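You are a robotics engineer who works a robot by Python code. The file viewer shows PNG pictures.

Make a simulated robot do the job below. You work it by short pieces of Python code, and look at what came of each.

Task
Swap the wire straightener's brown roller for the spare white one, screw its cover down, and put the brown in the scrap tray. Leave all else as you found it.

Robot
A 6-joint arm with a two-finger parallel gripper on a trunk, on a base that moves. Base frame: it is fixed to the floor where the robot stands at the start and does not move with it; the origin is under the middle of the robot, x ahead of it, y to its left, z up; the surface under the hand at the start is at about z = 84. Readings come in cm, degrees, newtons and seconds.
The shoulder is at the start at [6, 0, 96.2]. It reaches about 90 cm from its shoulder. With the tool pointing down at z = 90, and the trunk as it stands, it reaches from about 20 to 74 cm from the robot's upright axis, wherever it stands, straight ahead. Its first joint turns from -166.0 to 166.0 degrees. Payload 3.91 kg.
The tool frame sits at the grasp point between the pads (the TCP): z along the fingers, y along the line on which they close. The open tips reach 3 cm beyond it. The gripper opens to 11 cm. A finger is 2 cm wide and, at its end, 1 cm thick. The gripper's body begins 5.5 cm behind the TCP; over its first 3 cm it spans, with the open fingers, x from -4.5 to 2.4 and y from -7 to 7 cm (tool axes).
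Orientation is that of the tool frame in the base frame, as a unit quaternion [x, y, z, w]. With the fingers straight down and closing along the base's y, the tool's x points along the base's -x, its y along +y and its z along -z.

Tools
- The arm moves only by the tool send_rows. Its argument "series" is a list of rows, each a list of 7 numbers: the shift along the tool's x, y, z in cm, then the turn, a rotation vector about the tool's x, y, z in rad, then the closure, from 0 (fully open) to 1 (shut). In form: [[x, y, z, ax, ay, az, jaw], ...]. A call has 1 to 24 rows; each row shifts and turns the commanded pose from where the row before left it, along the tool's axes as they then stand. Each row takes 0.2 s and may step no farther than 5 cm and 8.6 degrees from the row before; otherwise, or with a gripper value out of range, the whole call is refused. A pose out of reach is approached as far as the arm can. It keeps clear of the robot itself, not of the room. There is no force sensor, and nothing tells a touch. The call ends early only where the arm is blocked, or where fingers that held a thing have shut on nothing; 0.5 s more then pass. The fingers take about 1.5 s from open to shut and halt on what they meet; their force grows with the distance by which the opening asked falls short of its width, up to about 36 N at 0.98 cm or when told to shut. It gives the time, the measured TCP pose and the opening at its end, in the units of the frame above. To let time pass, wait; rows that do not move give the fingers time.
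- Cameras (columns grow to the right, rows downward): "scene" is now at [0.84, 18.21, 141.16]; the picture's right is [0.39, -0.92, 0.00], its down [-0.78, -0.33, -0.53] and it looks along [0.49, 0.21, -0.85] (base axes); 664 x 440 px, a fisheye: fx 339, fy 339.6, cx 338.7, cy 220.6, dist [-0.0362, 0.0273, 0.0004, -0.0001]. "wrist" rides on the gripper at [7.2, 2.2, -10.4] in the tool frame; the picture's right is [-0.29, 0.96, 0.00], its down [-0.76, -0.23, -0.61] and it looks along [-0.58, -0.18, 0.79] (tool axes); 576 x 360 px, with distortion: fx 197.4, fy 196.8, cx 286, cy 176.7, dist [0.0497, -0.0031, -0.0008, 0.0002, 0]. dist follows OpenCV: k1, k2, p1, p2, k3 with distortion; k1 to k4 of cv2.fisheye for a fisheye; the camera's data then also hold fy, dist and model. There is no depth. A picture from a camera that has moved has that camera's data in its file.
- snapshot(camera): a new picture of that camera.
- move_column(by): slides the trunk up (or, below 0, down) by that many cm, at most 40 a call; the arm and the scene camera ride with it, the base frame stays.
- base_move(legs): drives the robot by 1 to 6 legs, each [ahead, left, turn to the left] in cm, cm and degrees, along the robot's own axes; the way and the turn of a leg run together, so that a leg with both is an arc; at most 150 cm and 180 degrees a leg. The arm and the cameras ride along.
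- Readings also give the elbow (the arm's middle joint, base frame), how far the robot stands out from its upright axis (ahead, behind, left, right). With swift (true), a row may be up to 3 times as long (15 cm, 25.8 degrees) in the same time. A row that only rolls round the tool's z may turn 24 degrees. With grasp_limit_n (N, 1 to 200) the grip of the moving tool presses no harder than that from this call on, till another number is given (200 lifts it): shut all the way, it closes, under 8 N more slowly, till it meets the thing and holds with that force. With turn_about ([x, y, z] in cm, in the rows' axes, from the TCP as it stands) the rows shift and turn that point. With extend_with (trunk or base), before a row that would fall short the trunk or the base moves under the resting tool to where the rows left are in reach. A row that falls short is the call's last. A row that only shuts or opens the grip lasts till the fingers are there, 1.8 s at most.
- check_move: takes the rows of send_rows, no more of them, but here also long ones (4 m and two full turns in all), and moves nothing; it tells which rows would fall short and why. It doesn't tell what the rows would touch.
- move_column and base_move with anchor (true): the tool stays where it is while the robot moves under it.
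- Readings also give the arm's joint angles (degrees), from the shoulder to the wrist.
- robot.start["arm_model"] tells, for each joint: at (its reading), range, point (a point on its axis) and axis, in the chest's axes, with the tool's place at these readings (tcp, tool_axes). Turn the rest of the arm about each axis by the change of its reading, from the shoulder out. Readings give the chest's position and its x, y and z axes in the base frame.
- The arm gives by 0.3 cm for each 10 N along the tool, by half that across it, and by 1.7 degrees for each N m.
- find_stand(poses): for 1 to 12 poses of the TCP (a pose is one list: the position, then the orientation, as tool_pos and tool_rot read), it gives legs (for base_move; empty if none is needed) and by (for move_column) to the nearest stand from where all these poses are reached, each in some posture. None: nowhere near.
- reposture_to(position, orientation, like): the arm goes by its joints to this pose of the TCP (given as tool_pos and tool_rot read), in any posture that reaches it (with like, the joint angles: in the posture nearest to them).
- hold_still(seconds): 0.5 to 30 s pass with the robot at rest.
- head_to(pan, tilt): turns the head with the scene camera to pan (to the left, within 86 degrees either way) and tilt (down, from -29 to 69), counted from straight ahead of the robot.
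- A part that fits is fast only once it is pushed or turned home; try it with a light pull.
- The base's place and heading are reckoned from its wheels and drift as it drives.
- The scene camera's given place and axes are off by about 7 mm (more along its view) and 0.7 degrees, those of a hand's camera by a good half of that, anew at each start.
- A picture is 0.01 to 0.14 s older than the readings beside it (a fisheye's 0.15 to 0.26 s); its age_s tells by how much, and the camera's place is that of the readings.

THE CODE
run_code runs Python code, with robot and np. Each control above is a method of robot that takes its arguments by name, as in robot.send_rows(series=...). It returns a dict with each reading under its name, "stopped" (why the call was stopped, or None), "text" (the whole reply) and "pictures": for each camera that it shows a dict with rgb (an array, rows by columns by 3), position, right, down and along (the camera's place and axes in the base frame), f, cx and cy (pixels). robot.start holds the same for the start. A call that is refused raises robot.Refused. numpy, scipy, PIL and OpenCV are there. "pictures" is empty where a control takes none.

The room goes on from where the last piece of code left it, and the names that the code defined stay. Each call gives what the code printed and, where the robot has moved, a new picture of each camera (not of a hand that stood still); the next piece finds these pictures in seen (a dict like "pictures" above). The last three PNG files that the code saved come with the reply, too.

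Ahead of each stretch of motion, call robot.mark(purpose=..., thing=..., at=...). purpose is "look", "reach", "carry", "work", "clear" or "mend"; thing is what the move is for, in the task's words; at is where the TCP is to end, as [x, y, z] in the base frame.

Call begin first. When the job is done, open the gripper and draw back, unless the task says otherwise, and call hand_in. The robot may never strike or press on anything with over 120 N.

Request:
begin()

```text
The code runs in /workdir/runs/start0.
time_s: 0.0
tool_pos: [46.8, 3.39, 106.99]
tool_rot: [0.001, 1.0, 0.001, 0.0]
grip_width: 11.03
joint angles: [-4.7, 16.7, 0.0, 75.8, 0.0, 87.5, 4.7]
elbow: [13.63, 0.6, 131.82]
trunk travel left (down, up): [-40.2, 18.8]
robot x, y, heading: [0.03, 0.19, -0.3]
stands out: [51.4, 29.6, 29.6, 29.6]
chest position: [0.16, -0.02, 96.17]
chest axes: [[1.0, 0.0, -0.0005], [0.0, 1.0, -0.0005], [0.0005, 0.0005, 1.0]]
head pan, tilt: [22.8, 57.8]
at 0 s; pictures: scene, wrist
```

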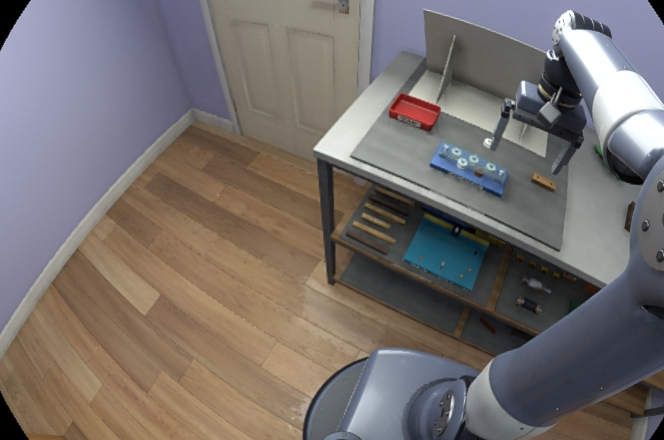

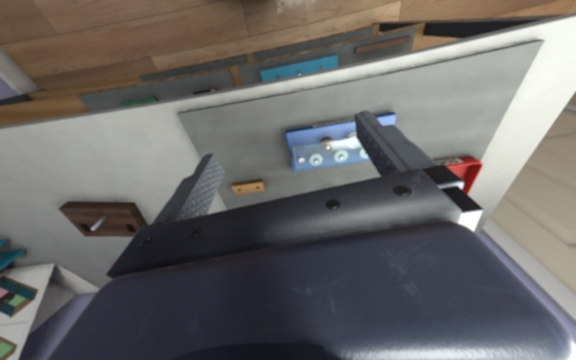

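```python
from PIL import Image
import cv2, json
print(robot.start.keys())
print(robot.start['arm_model'])
for k,p in robot.start['pictures'].items():
    print(k,{a:b for a,b in p.items() if a!='rgb'})
def crop(p,box,s,name):
    im=Image.fromarray(p['rgb'].astype(np.uint8)).crop(box)
    im=im.resize((int(im.width*s),int(im.height*s)),Image.LANCZOS); im.save(name)
P=robot.start['pictures']
crop(P['scene'],(370,70,590,230),5,'a.png')
crop(P['wrist'],(200,90,500,220),4,'b.png')
crop(P['wrist'],(30,170,200,270),5,'c.png')
```

```text
dict_keys(['stopped', 'text', 'time_s', 'tool_pos', 'tool_rot', 'grip_width', 'joint angles', 'elbow', 'trunk travel left (down, up)', 'robot x, y, heading', 'stands out', 'chest position', 'chest axes', 'head pan, tilt', 'pictures', 'arm_model'])
{'at': [-4.69, 16.67, 0.0, 75.82, 0.0, 87.5, 4.69], 'range': [[-164.0, 164.0], [-84.0, 118.0], [0.0, 0.0], [2.0, 152.0], [-164.0, 164.0], [-115.0, 115.0], [-172.0, 172.0]], 'point': [[5.96, -0.04, -16.54], [5.95, -0.05, 0.02], [9.07, 0.2, 10.48], [13.48, 0.55, 35.75], [24.06, 1.42, 32.29], [46.81, 3.29, 31.31], [46.81, 3.29, 24.31]], 'axis': [[0.0005, 0.0005, -1.0], [-0.0818, 0.9966, 0.0005], [0.0, 0.0, 0.0], [-0.0818, 0.9966, 0.0005], [0.9957, 0.0818, -0.043], [-0.0818, 0.9966, 0.0004], [0.0005, 0.0005, -1.0]], 'slides': [False, False, False, False, False, False, False], 'tcp': [46.82, 3.3, 10.81], 'tool_axes': [[-1.0, -0.0001, -0.0005], [-0.0001, 1.0, 0.0005], [0.0005, 0.0005, -1.0]]}
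scene {'position': array([  0.84,  18.21, 141.16]), 'right': array([ 3.883e-01, -9.215e-01,  3.000e-04]), 'down': array([-0.78  , -0.3288, -0.5325]), 'along': array([ 0.4908,  0.2065, -0.8464]), 'f': 339.0, 'cx': 338.7, 'cy': 220.6, 'fy': 339.6, 'dist': array([-0.0362,  0.0273,  0.0004, -0.0001]), 'model': 'fisheye', 'age_s': 0.219}
wrist {'position': array([ 39.59,   5.5 , 117.43]), 'right': array([ 0.2913,  0.9566, -0.0018]), 'down': array([ 0.7599, -0.2302,  0.608 ]), 'along': array([ 0.5813, -0.1784, -0.7939]), 'f': 197.4, 'cx': 286.0, 'cy': 176.7, 'fy': 196.8, 'dist': array([ 0.0497, -0.0031, -0.0008,  0.0002,  0.    ]), 'model': 'radial', 'age_s': 0.093}
at 0 s; pictures: a.png, b.png, c.png
```

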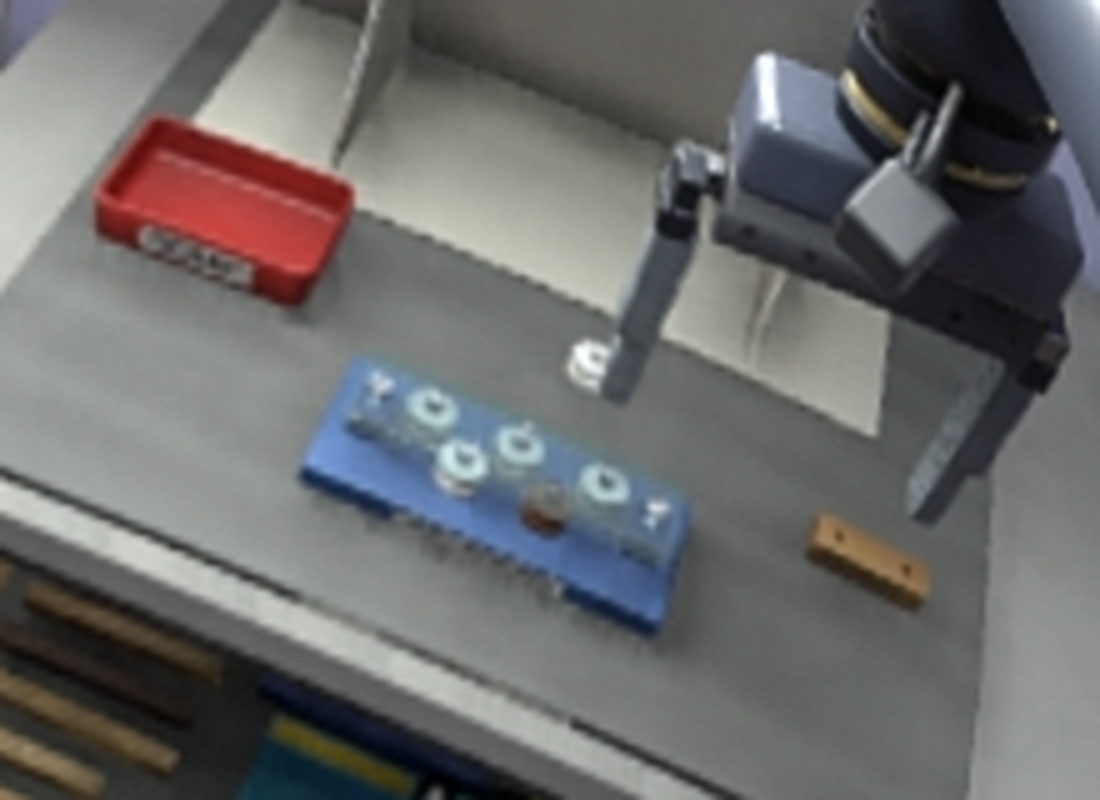

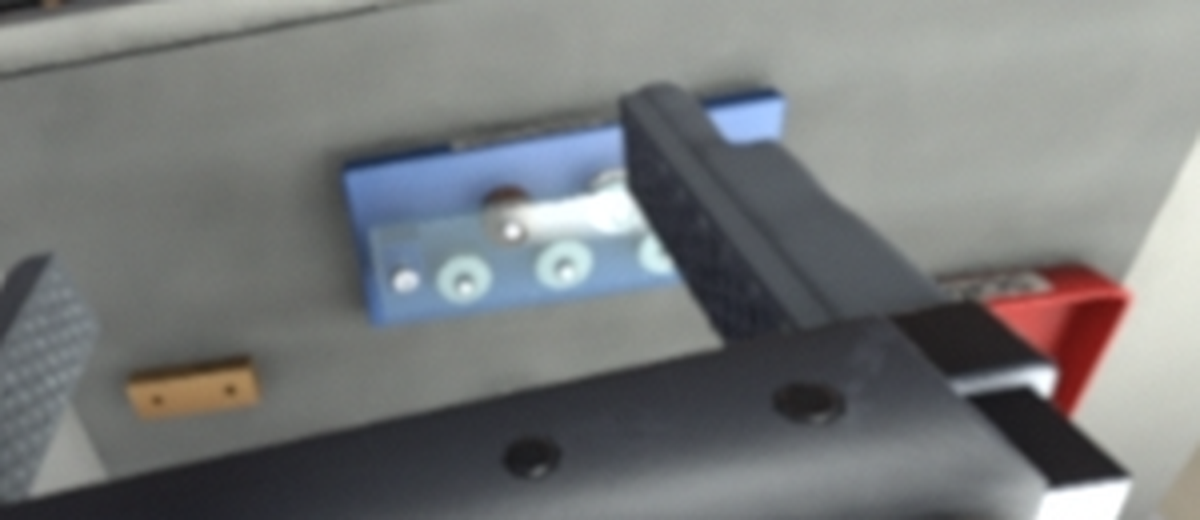

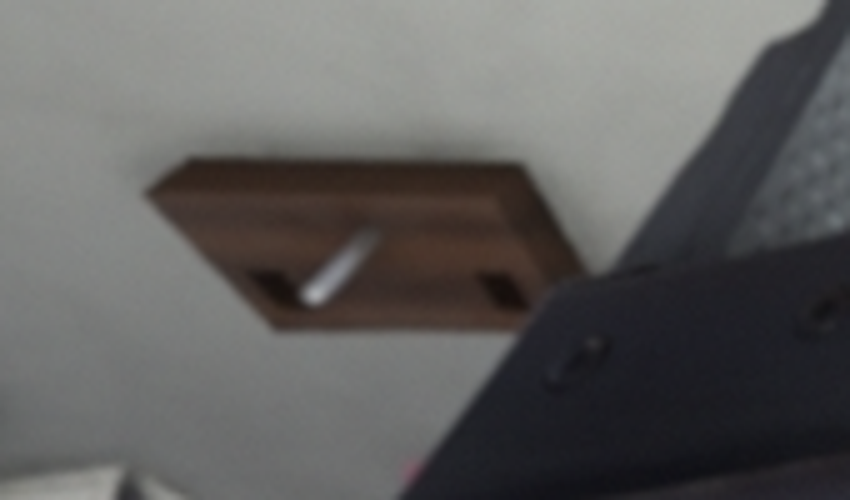

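```python
from scipy.spatial.transform import Rotation as Rot
from scipy.optimize import least_squares
np.set_printoptions(precision=3,suppress=True,linewidth=150)
def camR(p):
    R=np.array([p['right'],p['down'],p['along']],float).T
    u,_,vt=np.linalg.svd(R); return u@vt
def K(p): return np.array([[p['f'],0,p['cx']],[0,p['fy'],p['cy']],[0,0,1.]])
def ray(p,uv):
    uv=np.array(uv,float).reshape(-1,1,2)
    if p['model']=='fisheye': n=cv2.fisheye.undistortPoints(uv,K(p),np.array(p['dist'],float))
    else: n=cv2.undistortPoints(uv,K(p),np.array(p['dist'],float))
    d=np.c_[n.reshape(-1,2),np.ones(len(n))]@camR(p).T
    d/=np.linalg.norm(d,axis=1)[:,None]
    return d[0] if len(d)==1 else d
def proj(p,X):
    X=np.array(X,float).reshape(-1,3); c=(X-p['position'])@camR(p)
    if p['model']=='fisheye': uv,_=cv2.fisheye.projectPoints(c.reshape(-1,1,3),np.zeros(3),np.zeros(3),K(p),np.array(p['dist'],float))
    else: uv,_=cv2.projectPoints(c.reshape(-1,1,3),np.zeros(3),np.zeros(3),K(p),np.array(p['dist'],float))
    uv=uv.reshape(-1,2); return uv[0] if len(uv)==1 else uv
def onz(p,uv,z):
    d=ray(p,uv); return p['position']+d*(z-p['position'][2])/d[2]
def tri(obs):
    A=np.zeros((3,3));b=np.zeros(3)
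    for p,uv in obs:
        d=ray(p,uv);M=np.eye(3)-np.outer(d,d);A+=M;b+=M@p['position']
    X=np.linalg.solve(A,b)
    return X,[np.round(proj(p,X)-uv,1) for p,uv in obs]
def un(box,s,x,y): return np.array([box[0]+(x+.5)/s-.5,box[1]+(y+.5)/s-.5])
S0=P['scene'];W0=P['wrist']
a=lambda x,y:un((370,70),5,x,y); b=lambda x,y:un((200,90),4,x,y)
for n,u,v in [('screwR',(655,508),(404,279)),('brown pin',(546,492),(513,230)),('rollR',(604,478),(466,285)),('holeL',(840,537),(231,390)),('holeR',(907,569),(158,400)),('base FR top',(660,620),(344,172)),('base FL top',(301,462),(785,100)),('base BR top',(690,500),(372,326)),('tray FL top',(97,195),(1130,292))]:
    print(n,*tri([(S0,a(*u)),(W0,b(*v))]))
for n,u,z in [('screwL',(378,382),90),('white',(593,358),85.5),('knob',(525,428),90),('trayc',(225,215),85)]:
    print(n,onz(S0,a(*u),z))
ims=[robot.snapshot(camera='scene')['pictures']['scene'] for i in range(6)]
print([np.abs(ims[0]['rgb'].astype(float)-i['rgb']).mean() for i in ims])
S0a=dict(S0);S0a['rgb']=np.mean([i['rgb'] for i in ims],0)
crop(S0a,(420,130,520,205),11,'a.png')
```

```text
screwR [58.238  2.436 87.923] [array([-0.1, -0.1]), array([-0.1, -0. ])]
brown pin [57.937  7.505 86.709] [array([-0. , -0.1]), array([-0.1, -0. ])]
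rollR [59.879  4.931 87.072] [array([-0.2, -0.2]), array([-0.4, -0.1])]
holeL [63.9   -8.439 85.492] [array([-0.5, -0.1]), array([-0.6,  0.2])]
holeR [ 63.195 -12.253  85.843] [array([-0.5,  0. ]), array([-0.5,  0.3])]
base FR top [53.399  1.071 86.126] [array([-0.3, -0.2]), array([-0.6, -0. ])]
base FL top [55.968 18.913 85.33 ] [array([-0.2, -0.6]), array([-0.9, -0.5])]
base BR top [61.53   0.123 86.184] [array([0., 0.]), array([0., 0.])]
tray FL top [69.105 32.929 86.483] [array([ 0. , -0.9]), array([-1.1, -1.1])]
screwL [57.551 16.562 90.   ]
white [69.95   5.918 85.5  ]
knob [57.929  9.598 90.   ]
trayc [72.05  26.522 85.   ]
[np.float64(0.0), np.float64(0.7952788426433005), np.float64(0.7958515881708653), np.float64(0.7964870847024461), np.float64(0.7951282402336619), np.float64(0.7968932548375319)]
at 0 s; pictures: a.png
```

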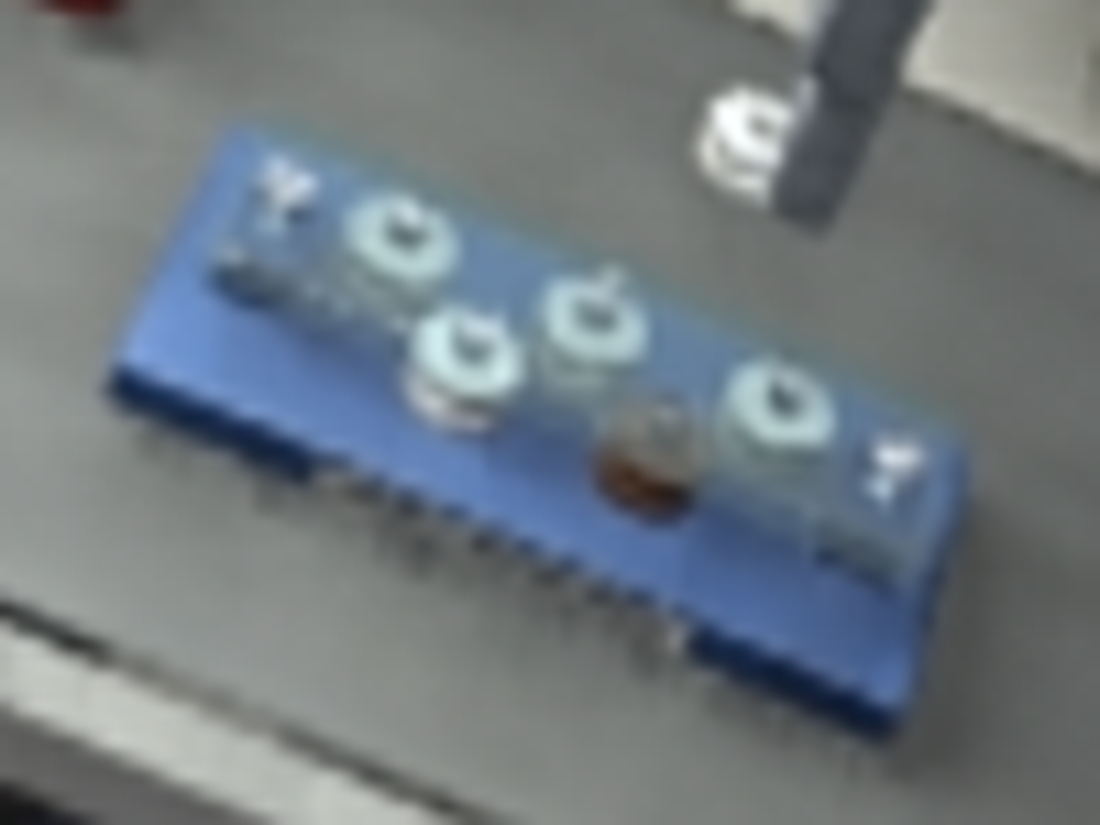

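```python
def avg(cam,n=6):
    ims=[robot.snapshot(camera=cam)['pictures'][cam] for i in range(n)]
    q=dict(ims[-1]);q['rgb']=np.mean([i['rgb'] for i in ims],0);return q
W0a=avg('wrist')
crop(W0a,(0,0,576,360),2.5,'a.png')
crop(S0a,(500,0,664,330),4,'b.png')
crop(W0a,(275,110,385,180),11,'c.png')
for uv in [(59,208),(134,203),(85,236),(135,236),(105,216)]:
    print(onz(W0,uv,85))
print(onz(S0,(600,152),85))
```

```text
[ 57.152 -52.723  85.   ]
[ 60.6   -36.591  85.   ]
[ 66.786 -56.305  85.   ]
[ 70.604 -45.     85.   ]
[ 62.198 -45.819  85.   ]
[ 87.529 -32.451  85.   ]
at 0 s; pictures: a.png, b.png, c.png
```

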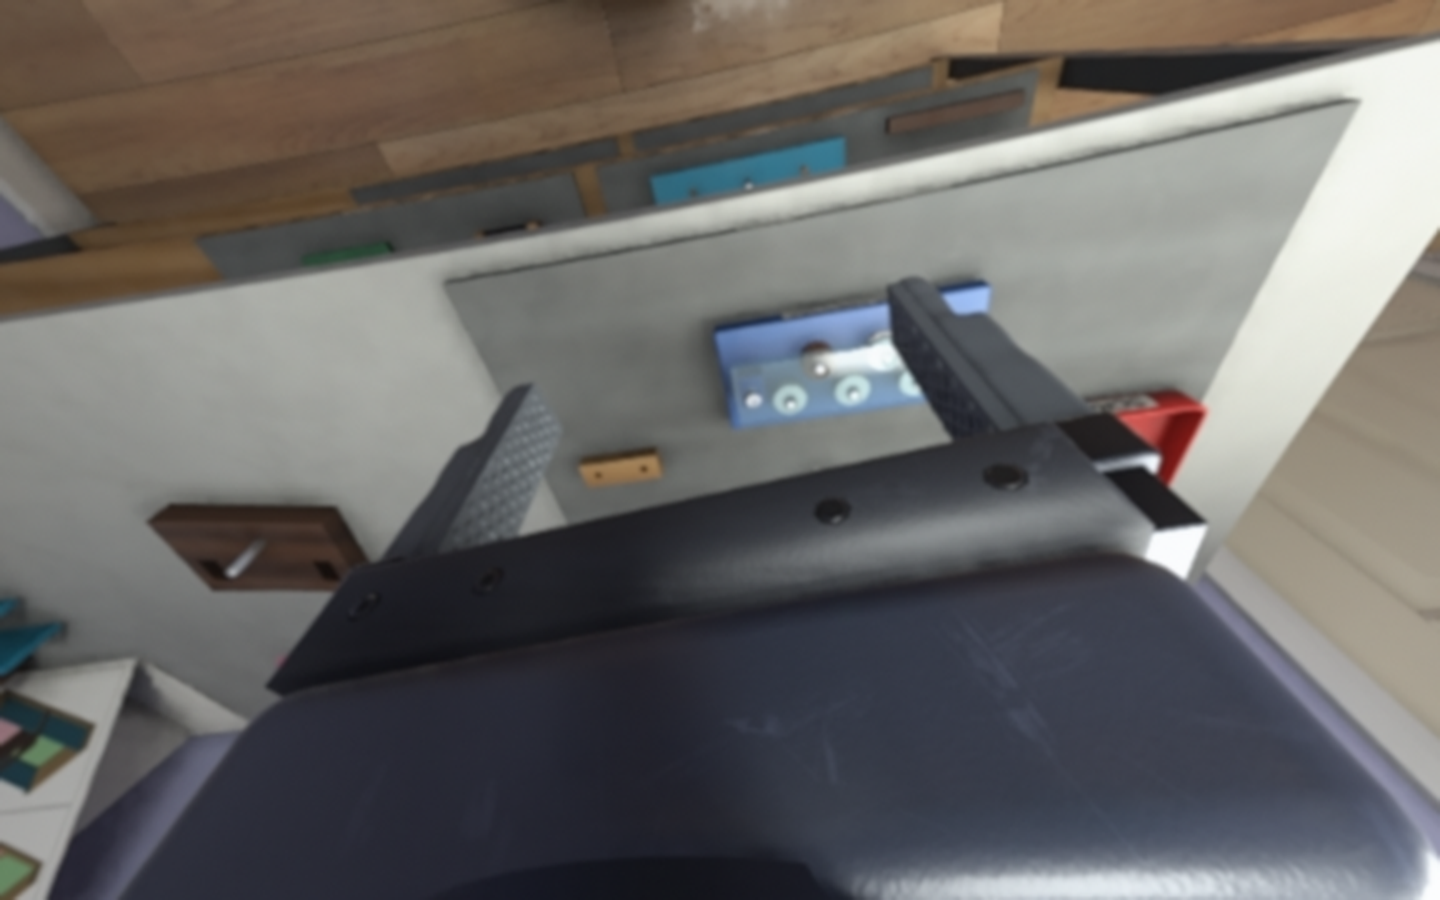

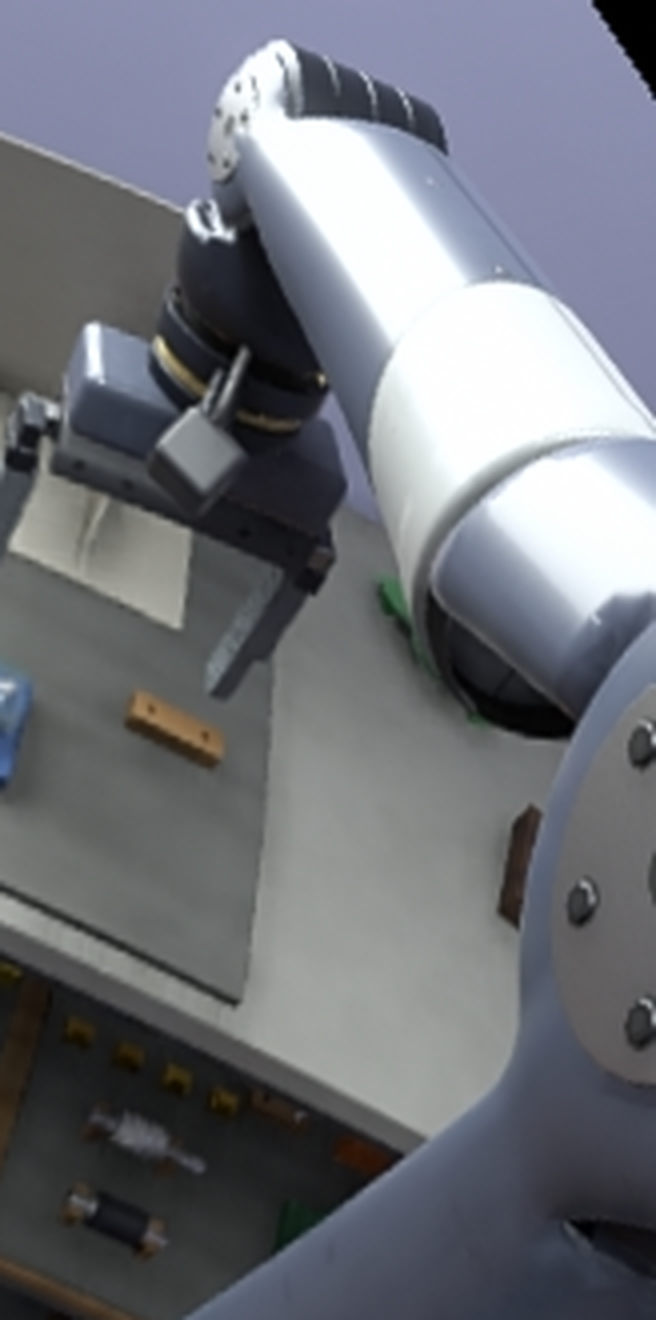

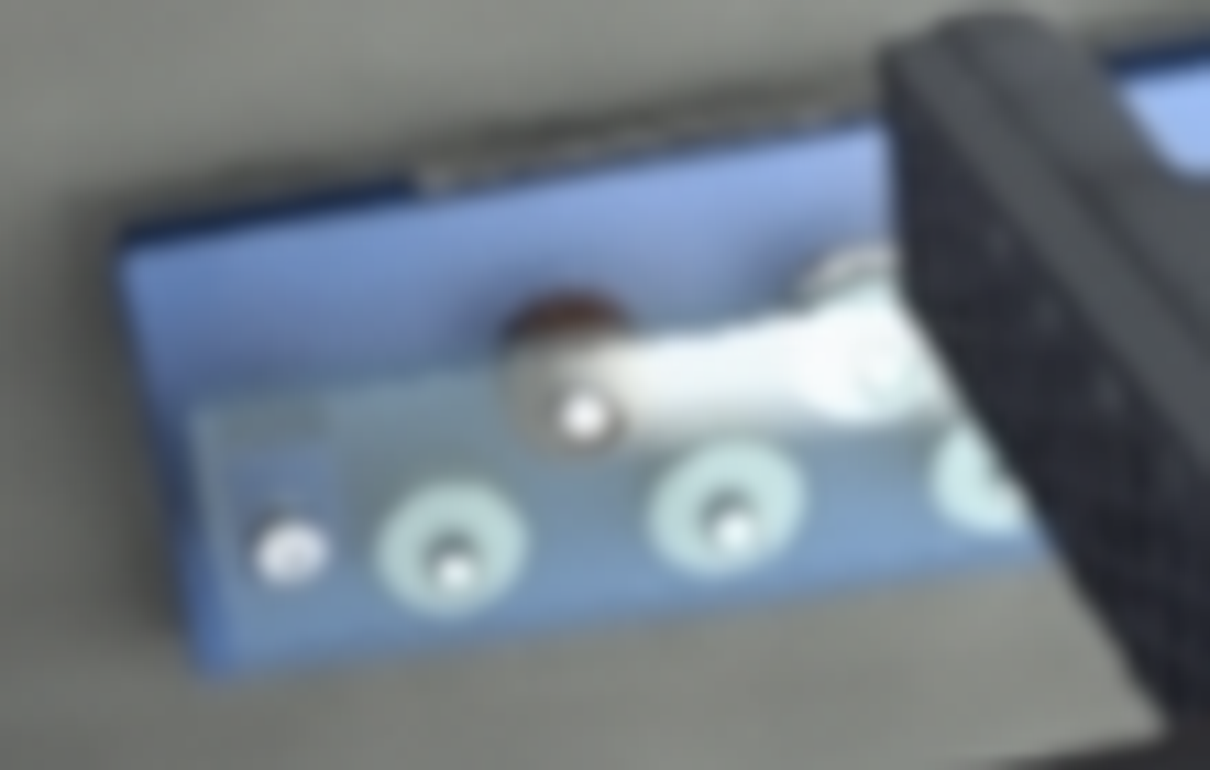

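```python
R0=np.array([[-1,0,0],[0,1,0],[0,0,-1.]])
def Ry(yaw): return Rot.from_euler('z',yaw,degrees=True).as_matrix()@R0
class C: pass
C.p=np.array(robot.start['tool_pos'],float); C.R=R0.copy(); C.jaw=0.; C.yaw=0.
def J(w): return float(np.clip(1-w/11.,0,1))
LOG=[]
def rep(r):
    Rm=Rot.from_quat(r['tool_rot']).as_matrix()
    print('t',r['time_s'],'pos',r['tool_pos'],'err',np.round(np.array(r['tool_pos'])-C.p,2),'rerr',np.round(np.degrees(Rot.from_matrix(Rm@C.R.T).as_rotvec()),2),'w',r['grip_width'],'J',r['joint angles'],'stop',r['stopped'])
def send(poses,quiet=False,**kw):
    # poses: list of (p,yaw,jaw) or (p,R,jaw)
    r=None
    for i in range(0,len(poses),24):
        rows=[];p,R,yw=C.p,C.R,C.yaw
        for (q,y,j) in poses[i:i+24]:
            if np.ndim(y)==0: Rn=Ry(y); yw=y
            else: Rn=y
            q=np.array(q,float)
            rows.append([*map(float,R.T@(q-p)),*map(float,np.round(Rot.from_matrix(R.T@Rn).as_rotvec(),9)),float(j)])
            p,R=q,Rn
        r=robot.send_rows(series=rows,**kw)
        C.p,C.R,C.yaw,C.jaw=p,R,yw,j
        LOG.append(r)
        if r['stopped']: print('STOPPED',r['text']);break
    if not quiet: rep(r)
    return r
def seg(p0,y0,j0,p1,y1,j1,v=3.,w=8.,n=None):
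    p0=np.array(p0,float);p1=np.array(p1,float)
    L=np.linalg.norm(p1-p0)
    if n is None: n=max(1,int(np.ceil(max(L/v*1.3,abs(y1-y0)/w))))
    out=[]
    for k in range(1,n+1):
        t=k/n; s=0.4*t+0.6*(3*t*t-2*t**3)
        out.append((p0+(p1-p0)*s,y0+(y1-y0)*t,j0+(j1-j0)*t))
    return out
def go(p=None,yaw=None,w=None,v=3.,n=None,**kw):
    p=C.p if p is None else p; yaw=C.yaw if yaw is None else yaw; j=C.jaw if w is None else J(w)
    return send(seg(C.p,C.yaw,C.jaw,p,yaw,j,v=v,n=n),**kw)
robot.mark(purpose='reach',thing='right cover screw',at=[58.2,2.4,95.5])
r=go([58.2,2.4,95.5],-30,4.0,n=8)
W1=avg('wrist');S1=avg('scene')
crop(W1,(170,40,450,220),5,'a.png');crop(S1,(370,20,610,230),5,'b.png')
```

```text
t 2.9 pos [58.21, 2.49, 95.72] err [0.01 0.09 0.22] rerr [-0.11  0.03 -0.27] w 3.95 J [-2.7, 38.2, 0.0, 64.9, 0.0, 76.8, 32.9] stop None
at 3 s; pictures: scene, wrist, a.png, b.png
```

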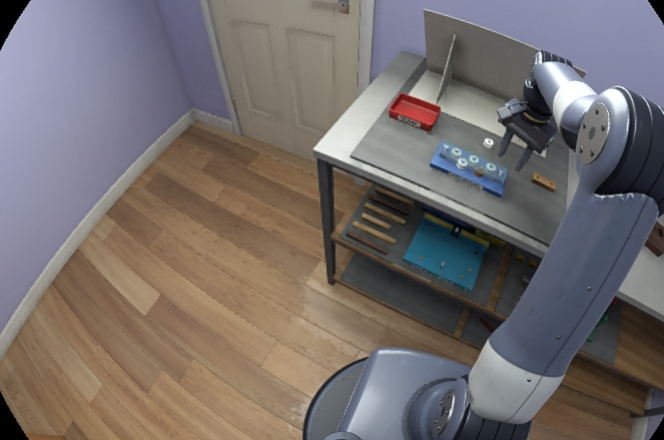

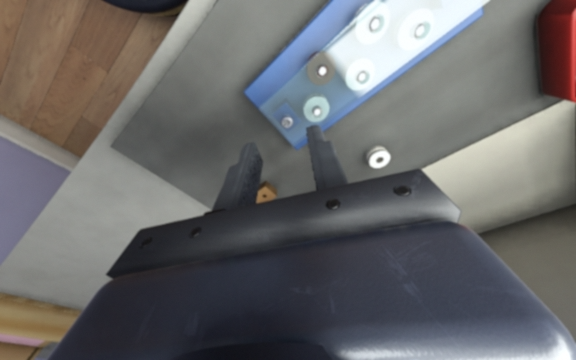

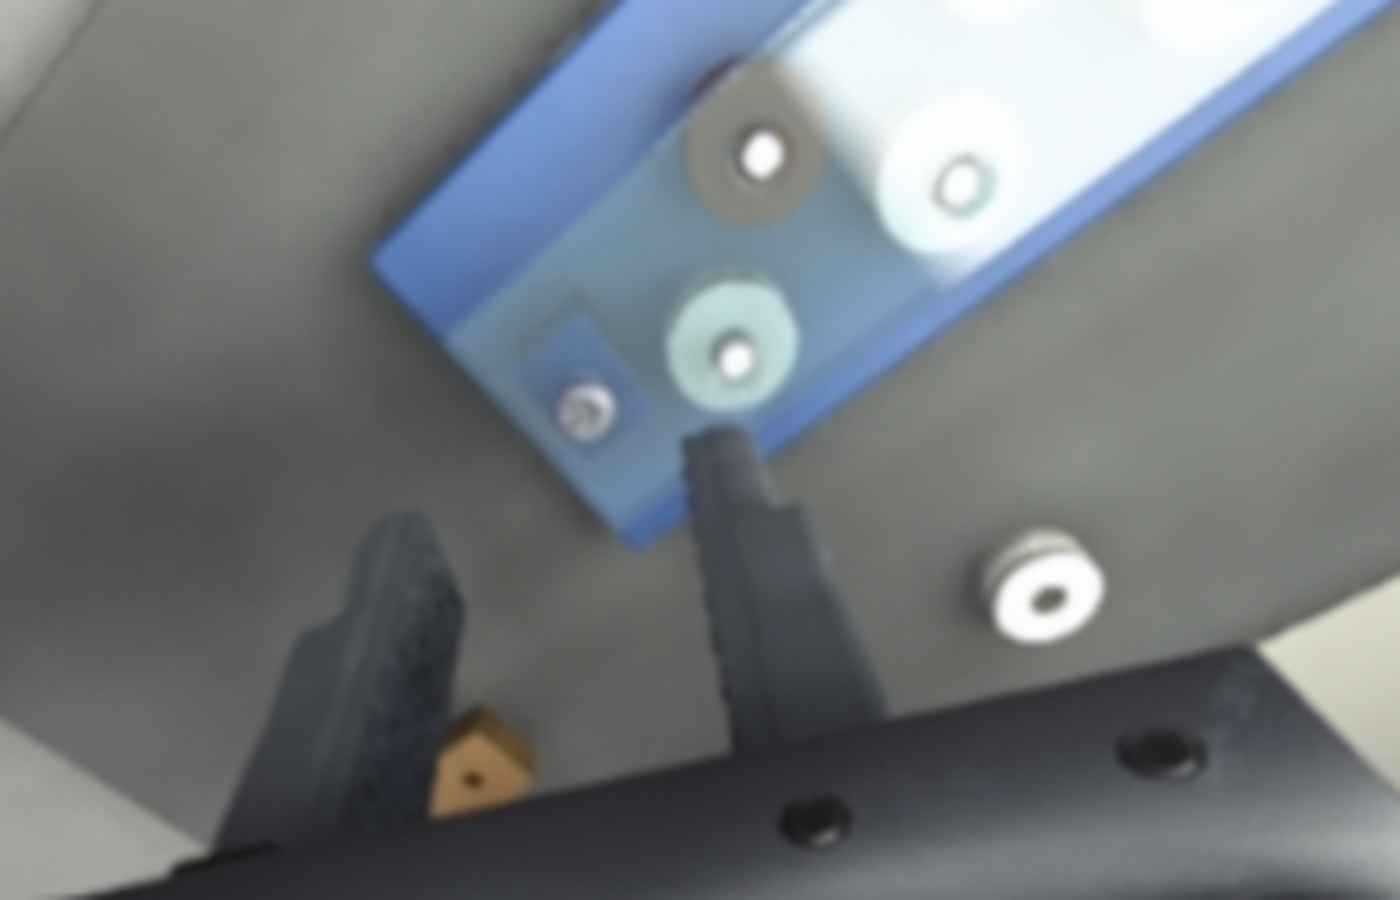

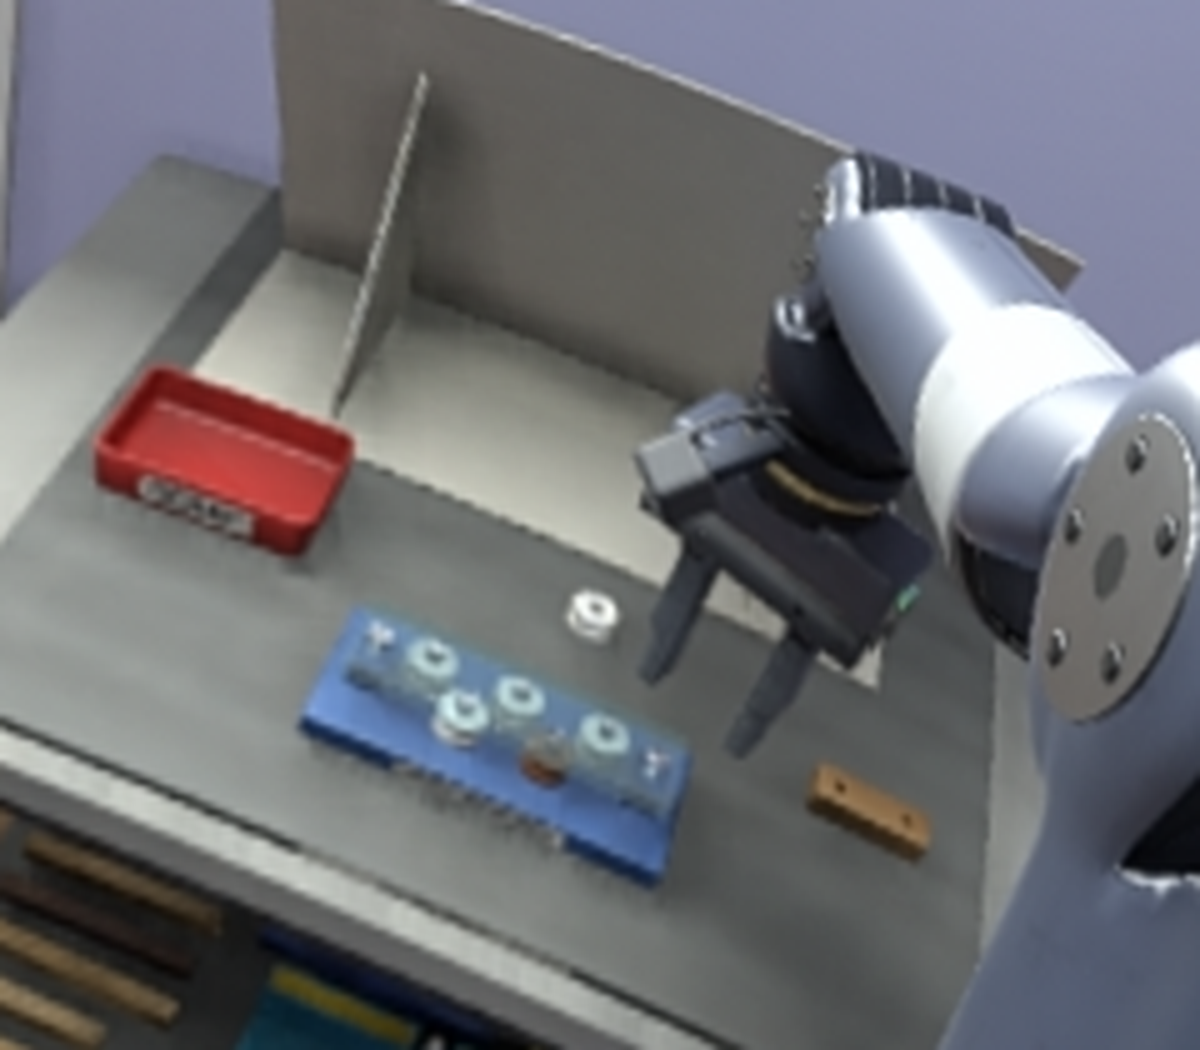

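```python
crop(W1,(262,95,322,150),18,'a.png');crop(W1,(280,0,500,130),6,'b.png');crop(S1,(320,170,640,380),4,'c.png')
c1=lambda x,y:un((170,40),5,x,y); c0=lambda x,y:un((275,110),11,x,y)
for n,u,v in [('screwR',(585,412),(291,552)),('brown pin',(762,156),(582,414)),('rollR',(735,360),(456,568)),('rollM',(958,186),(733,527)),('FR',(368,262),(120,250)),('BR',(637,551),(205,685))]:
    print(n,*tri([(W1,c1(*u)),(W0,c0(*v))]))
print('hole',*tri([(W1,c1(472,780)),(W0,b(231,390))]))
print('white',*tri([(W1,c1(1049,598)),(S1,un((370,20),5,595,608))]))
print(W1['position'],r['tool_pos'],r['tool_rot'],r['text'])
```

```text
screwR [58.058  2.631 88.25 ] [array([-0.3,  1.2]), array([ 0.4, -0.5])]
brown pin [57.397  7.544 87.552] [array([-1.1,  1.8]), array([ 0.8, -0.4])]
rollR [59.629  5.059 87.508] [array([-0.5,  1.2]), array([ 0.5, -0.4])]
rollM [60.09   9.467 87.671] [array([-1.2,  1.4]), array([ 0.7, -0.2])]
FR [53.636  1.126 85.402] [array([-0.2,  0.9]), array([ 0.3, -0.3])]
BR [62.071  0.164 85.525] [array([-0.1,  1.1]), array([ 0.3, -0.6])]
hole [63.935 -8.332 85.343] [array([0.1, 0.4]), array([ 0.1, -0.3])]
white [70.276  5.939 85.356] [array([-1.6,  0.5]), array([-0.5, -0.4])]
[ 53.09   7.97 106.02] [58.21, 2.49, 95.72] [0.261, 0.965, -0.001, 0.0] time_s: 2.9
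tool_pos: [58.21, 2.49, 95.72]
tool_rot: [0.261, 0.965, -0.001, 0.0]
grip_width: 3.95
joint angles: [-2.7, 38.2, 0.0, 64.9, 0.0, 76.8, 32.9]
elbow: [26.01, 0.85, 126.83]
joints allow a turn about the tool's z of: [140.0, -200.0]
trunk travel left (down, up): [-40.2, 18.8]
robot x, y, heading: [0.03, 0.19, -0.3]
stands out: [63.1, 29.6, 29.6, 29.6]
chest position: [0.2, -0.02, 96.17]
chest axes: [[1.0, 0.0, -0.0009], [0.0, 1.0, -0.0005], [0.0009, 0.0005, 1.0]]
head pan, tilt: [22.8, 57.8]
at 3 s; pictures: a.png, b.png, c.png
```

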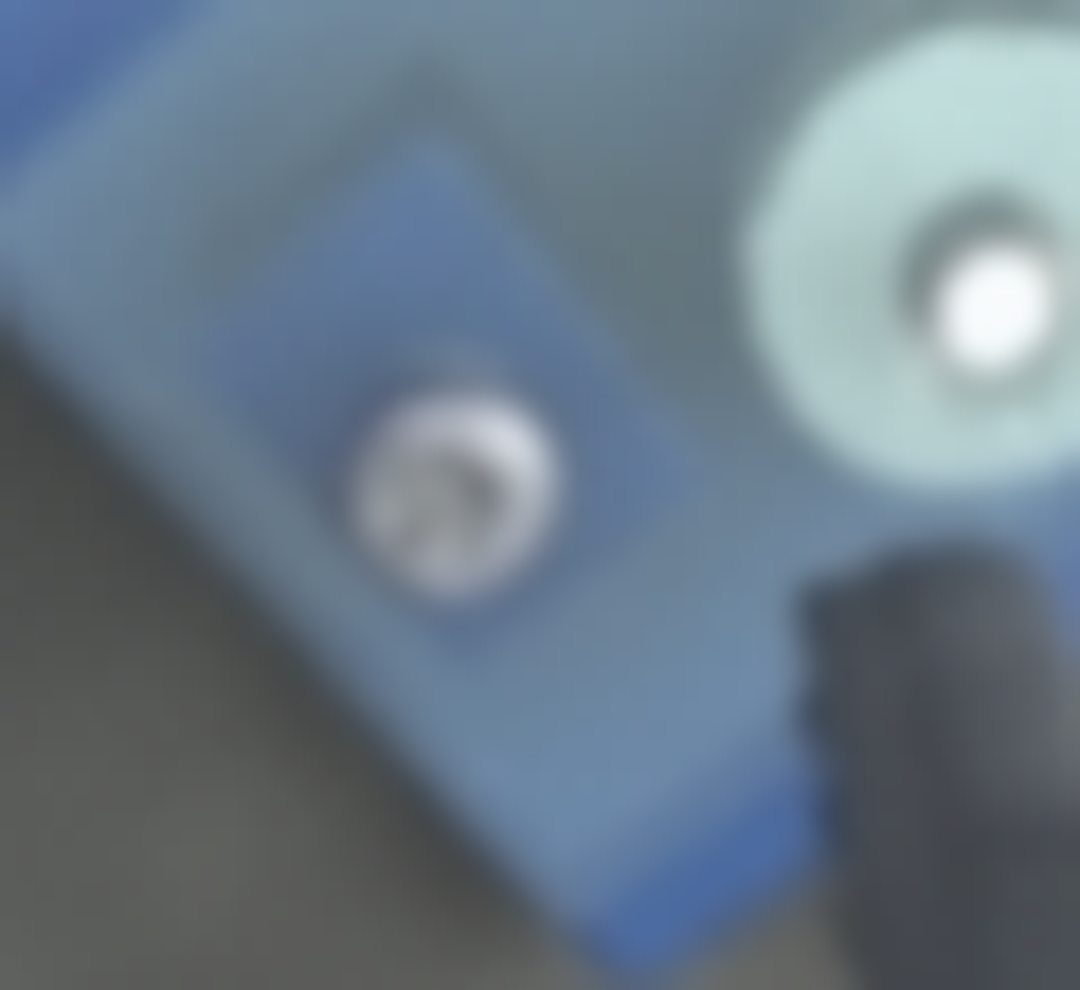

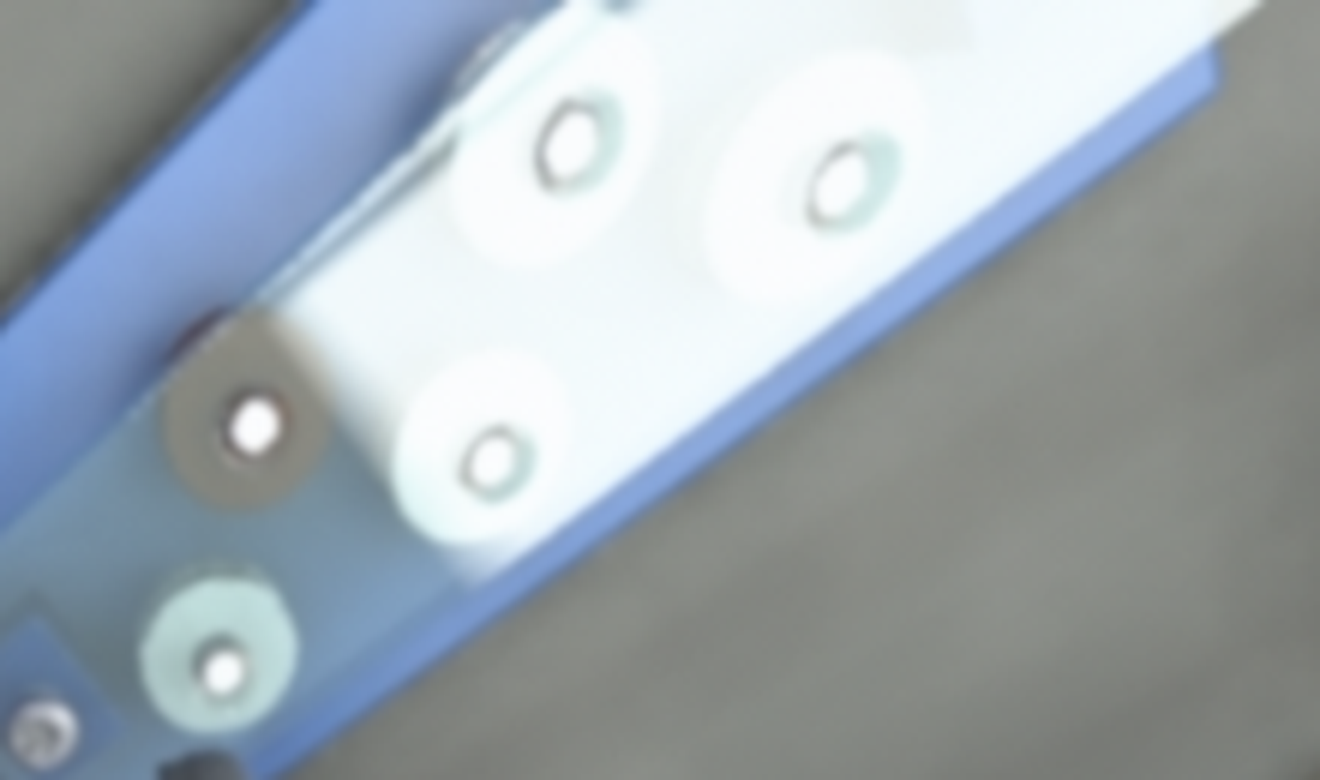

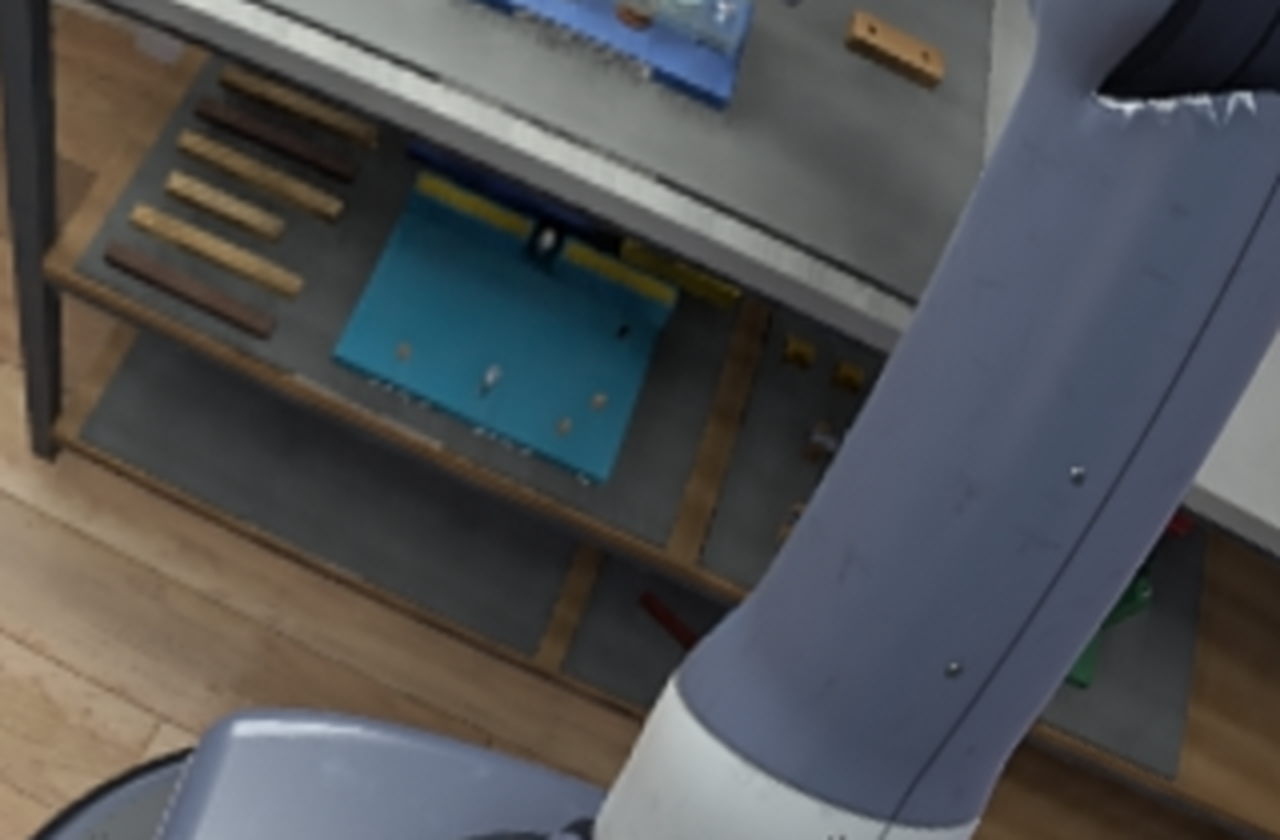

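```python
V={'W0':(W0a,robot.start),'W1':(W1,r)}
robot.mark(purpose='reach',thing='right cover screw',at=[58.1,2.5,93.0])
r=send(seg(C.p,C.yaw,C.jaw,[58.15,2.45,94.3],-98,J(3.2),n=8))
W2=avg('wrist');V['W2']=(W2,r);S2=avg('scene')
r=send(seg(C.p,C.yaw,C.jaw,[58.1,2.5,93.0],-165,J(2.5),n=8))
W3=avg('wrist');V['W3']=(W3,r);S3=avg('scene')
crop(W2,(130,0,450,220),4.5,'a.png');crop(W3,(100,0,420,220),4.5,'b.png');crop(S2,(370,20,610,230),5,'c.png')
```

```text
t 4.8 pos [58.18, 2.45, 94.38] err [0.03 0.   0.08] rerr [-0.14  0.33 -0.19] w 3.35 J [-2.7, 38.9, 0.0, 66.0, 0.0, 75.3, 101.0] stop None
t 6.7 pos [58.22, 2.47, 93.06] err [ 0.12 -0.03  0.06] rerr [ 0.07  0.36 -0.07] w 2.48 J [-2.5, 39.5, 0.0, 67.3, 0.1, 73.4, 167.6] stop None
at 7 s; pictures: scene, wrist, a.png, b.png, c.png
```

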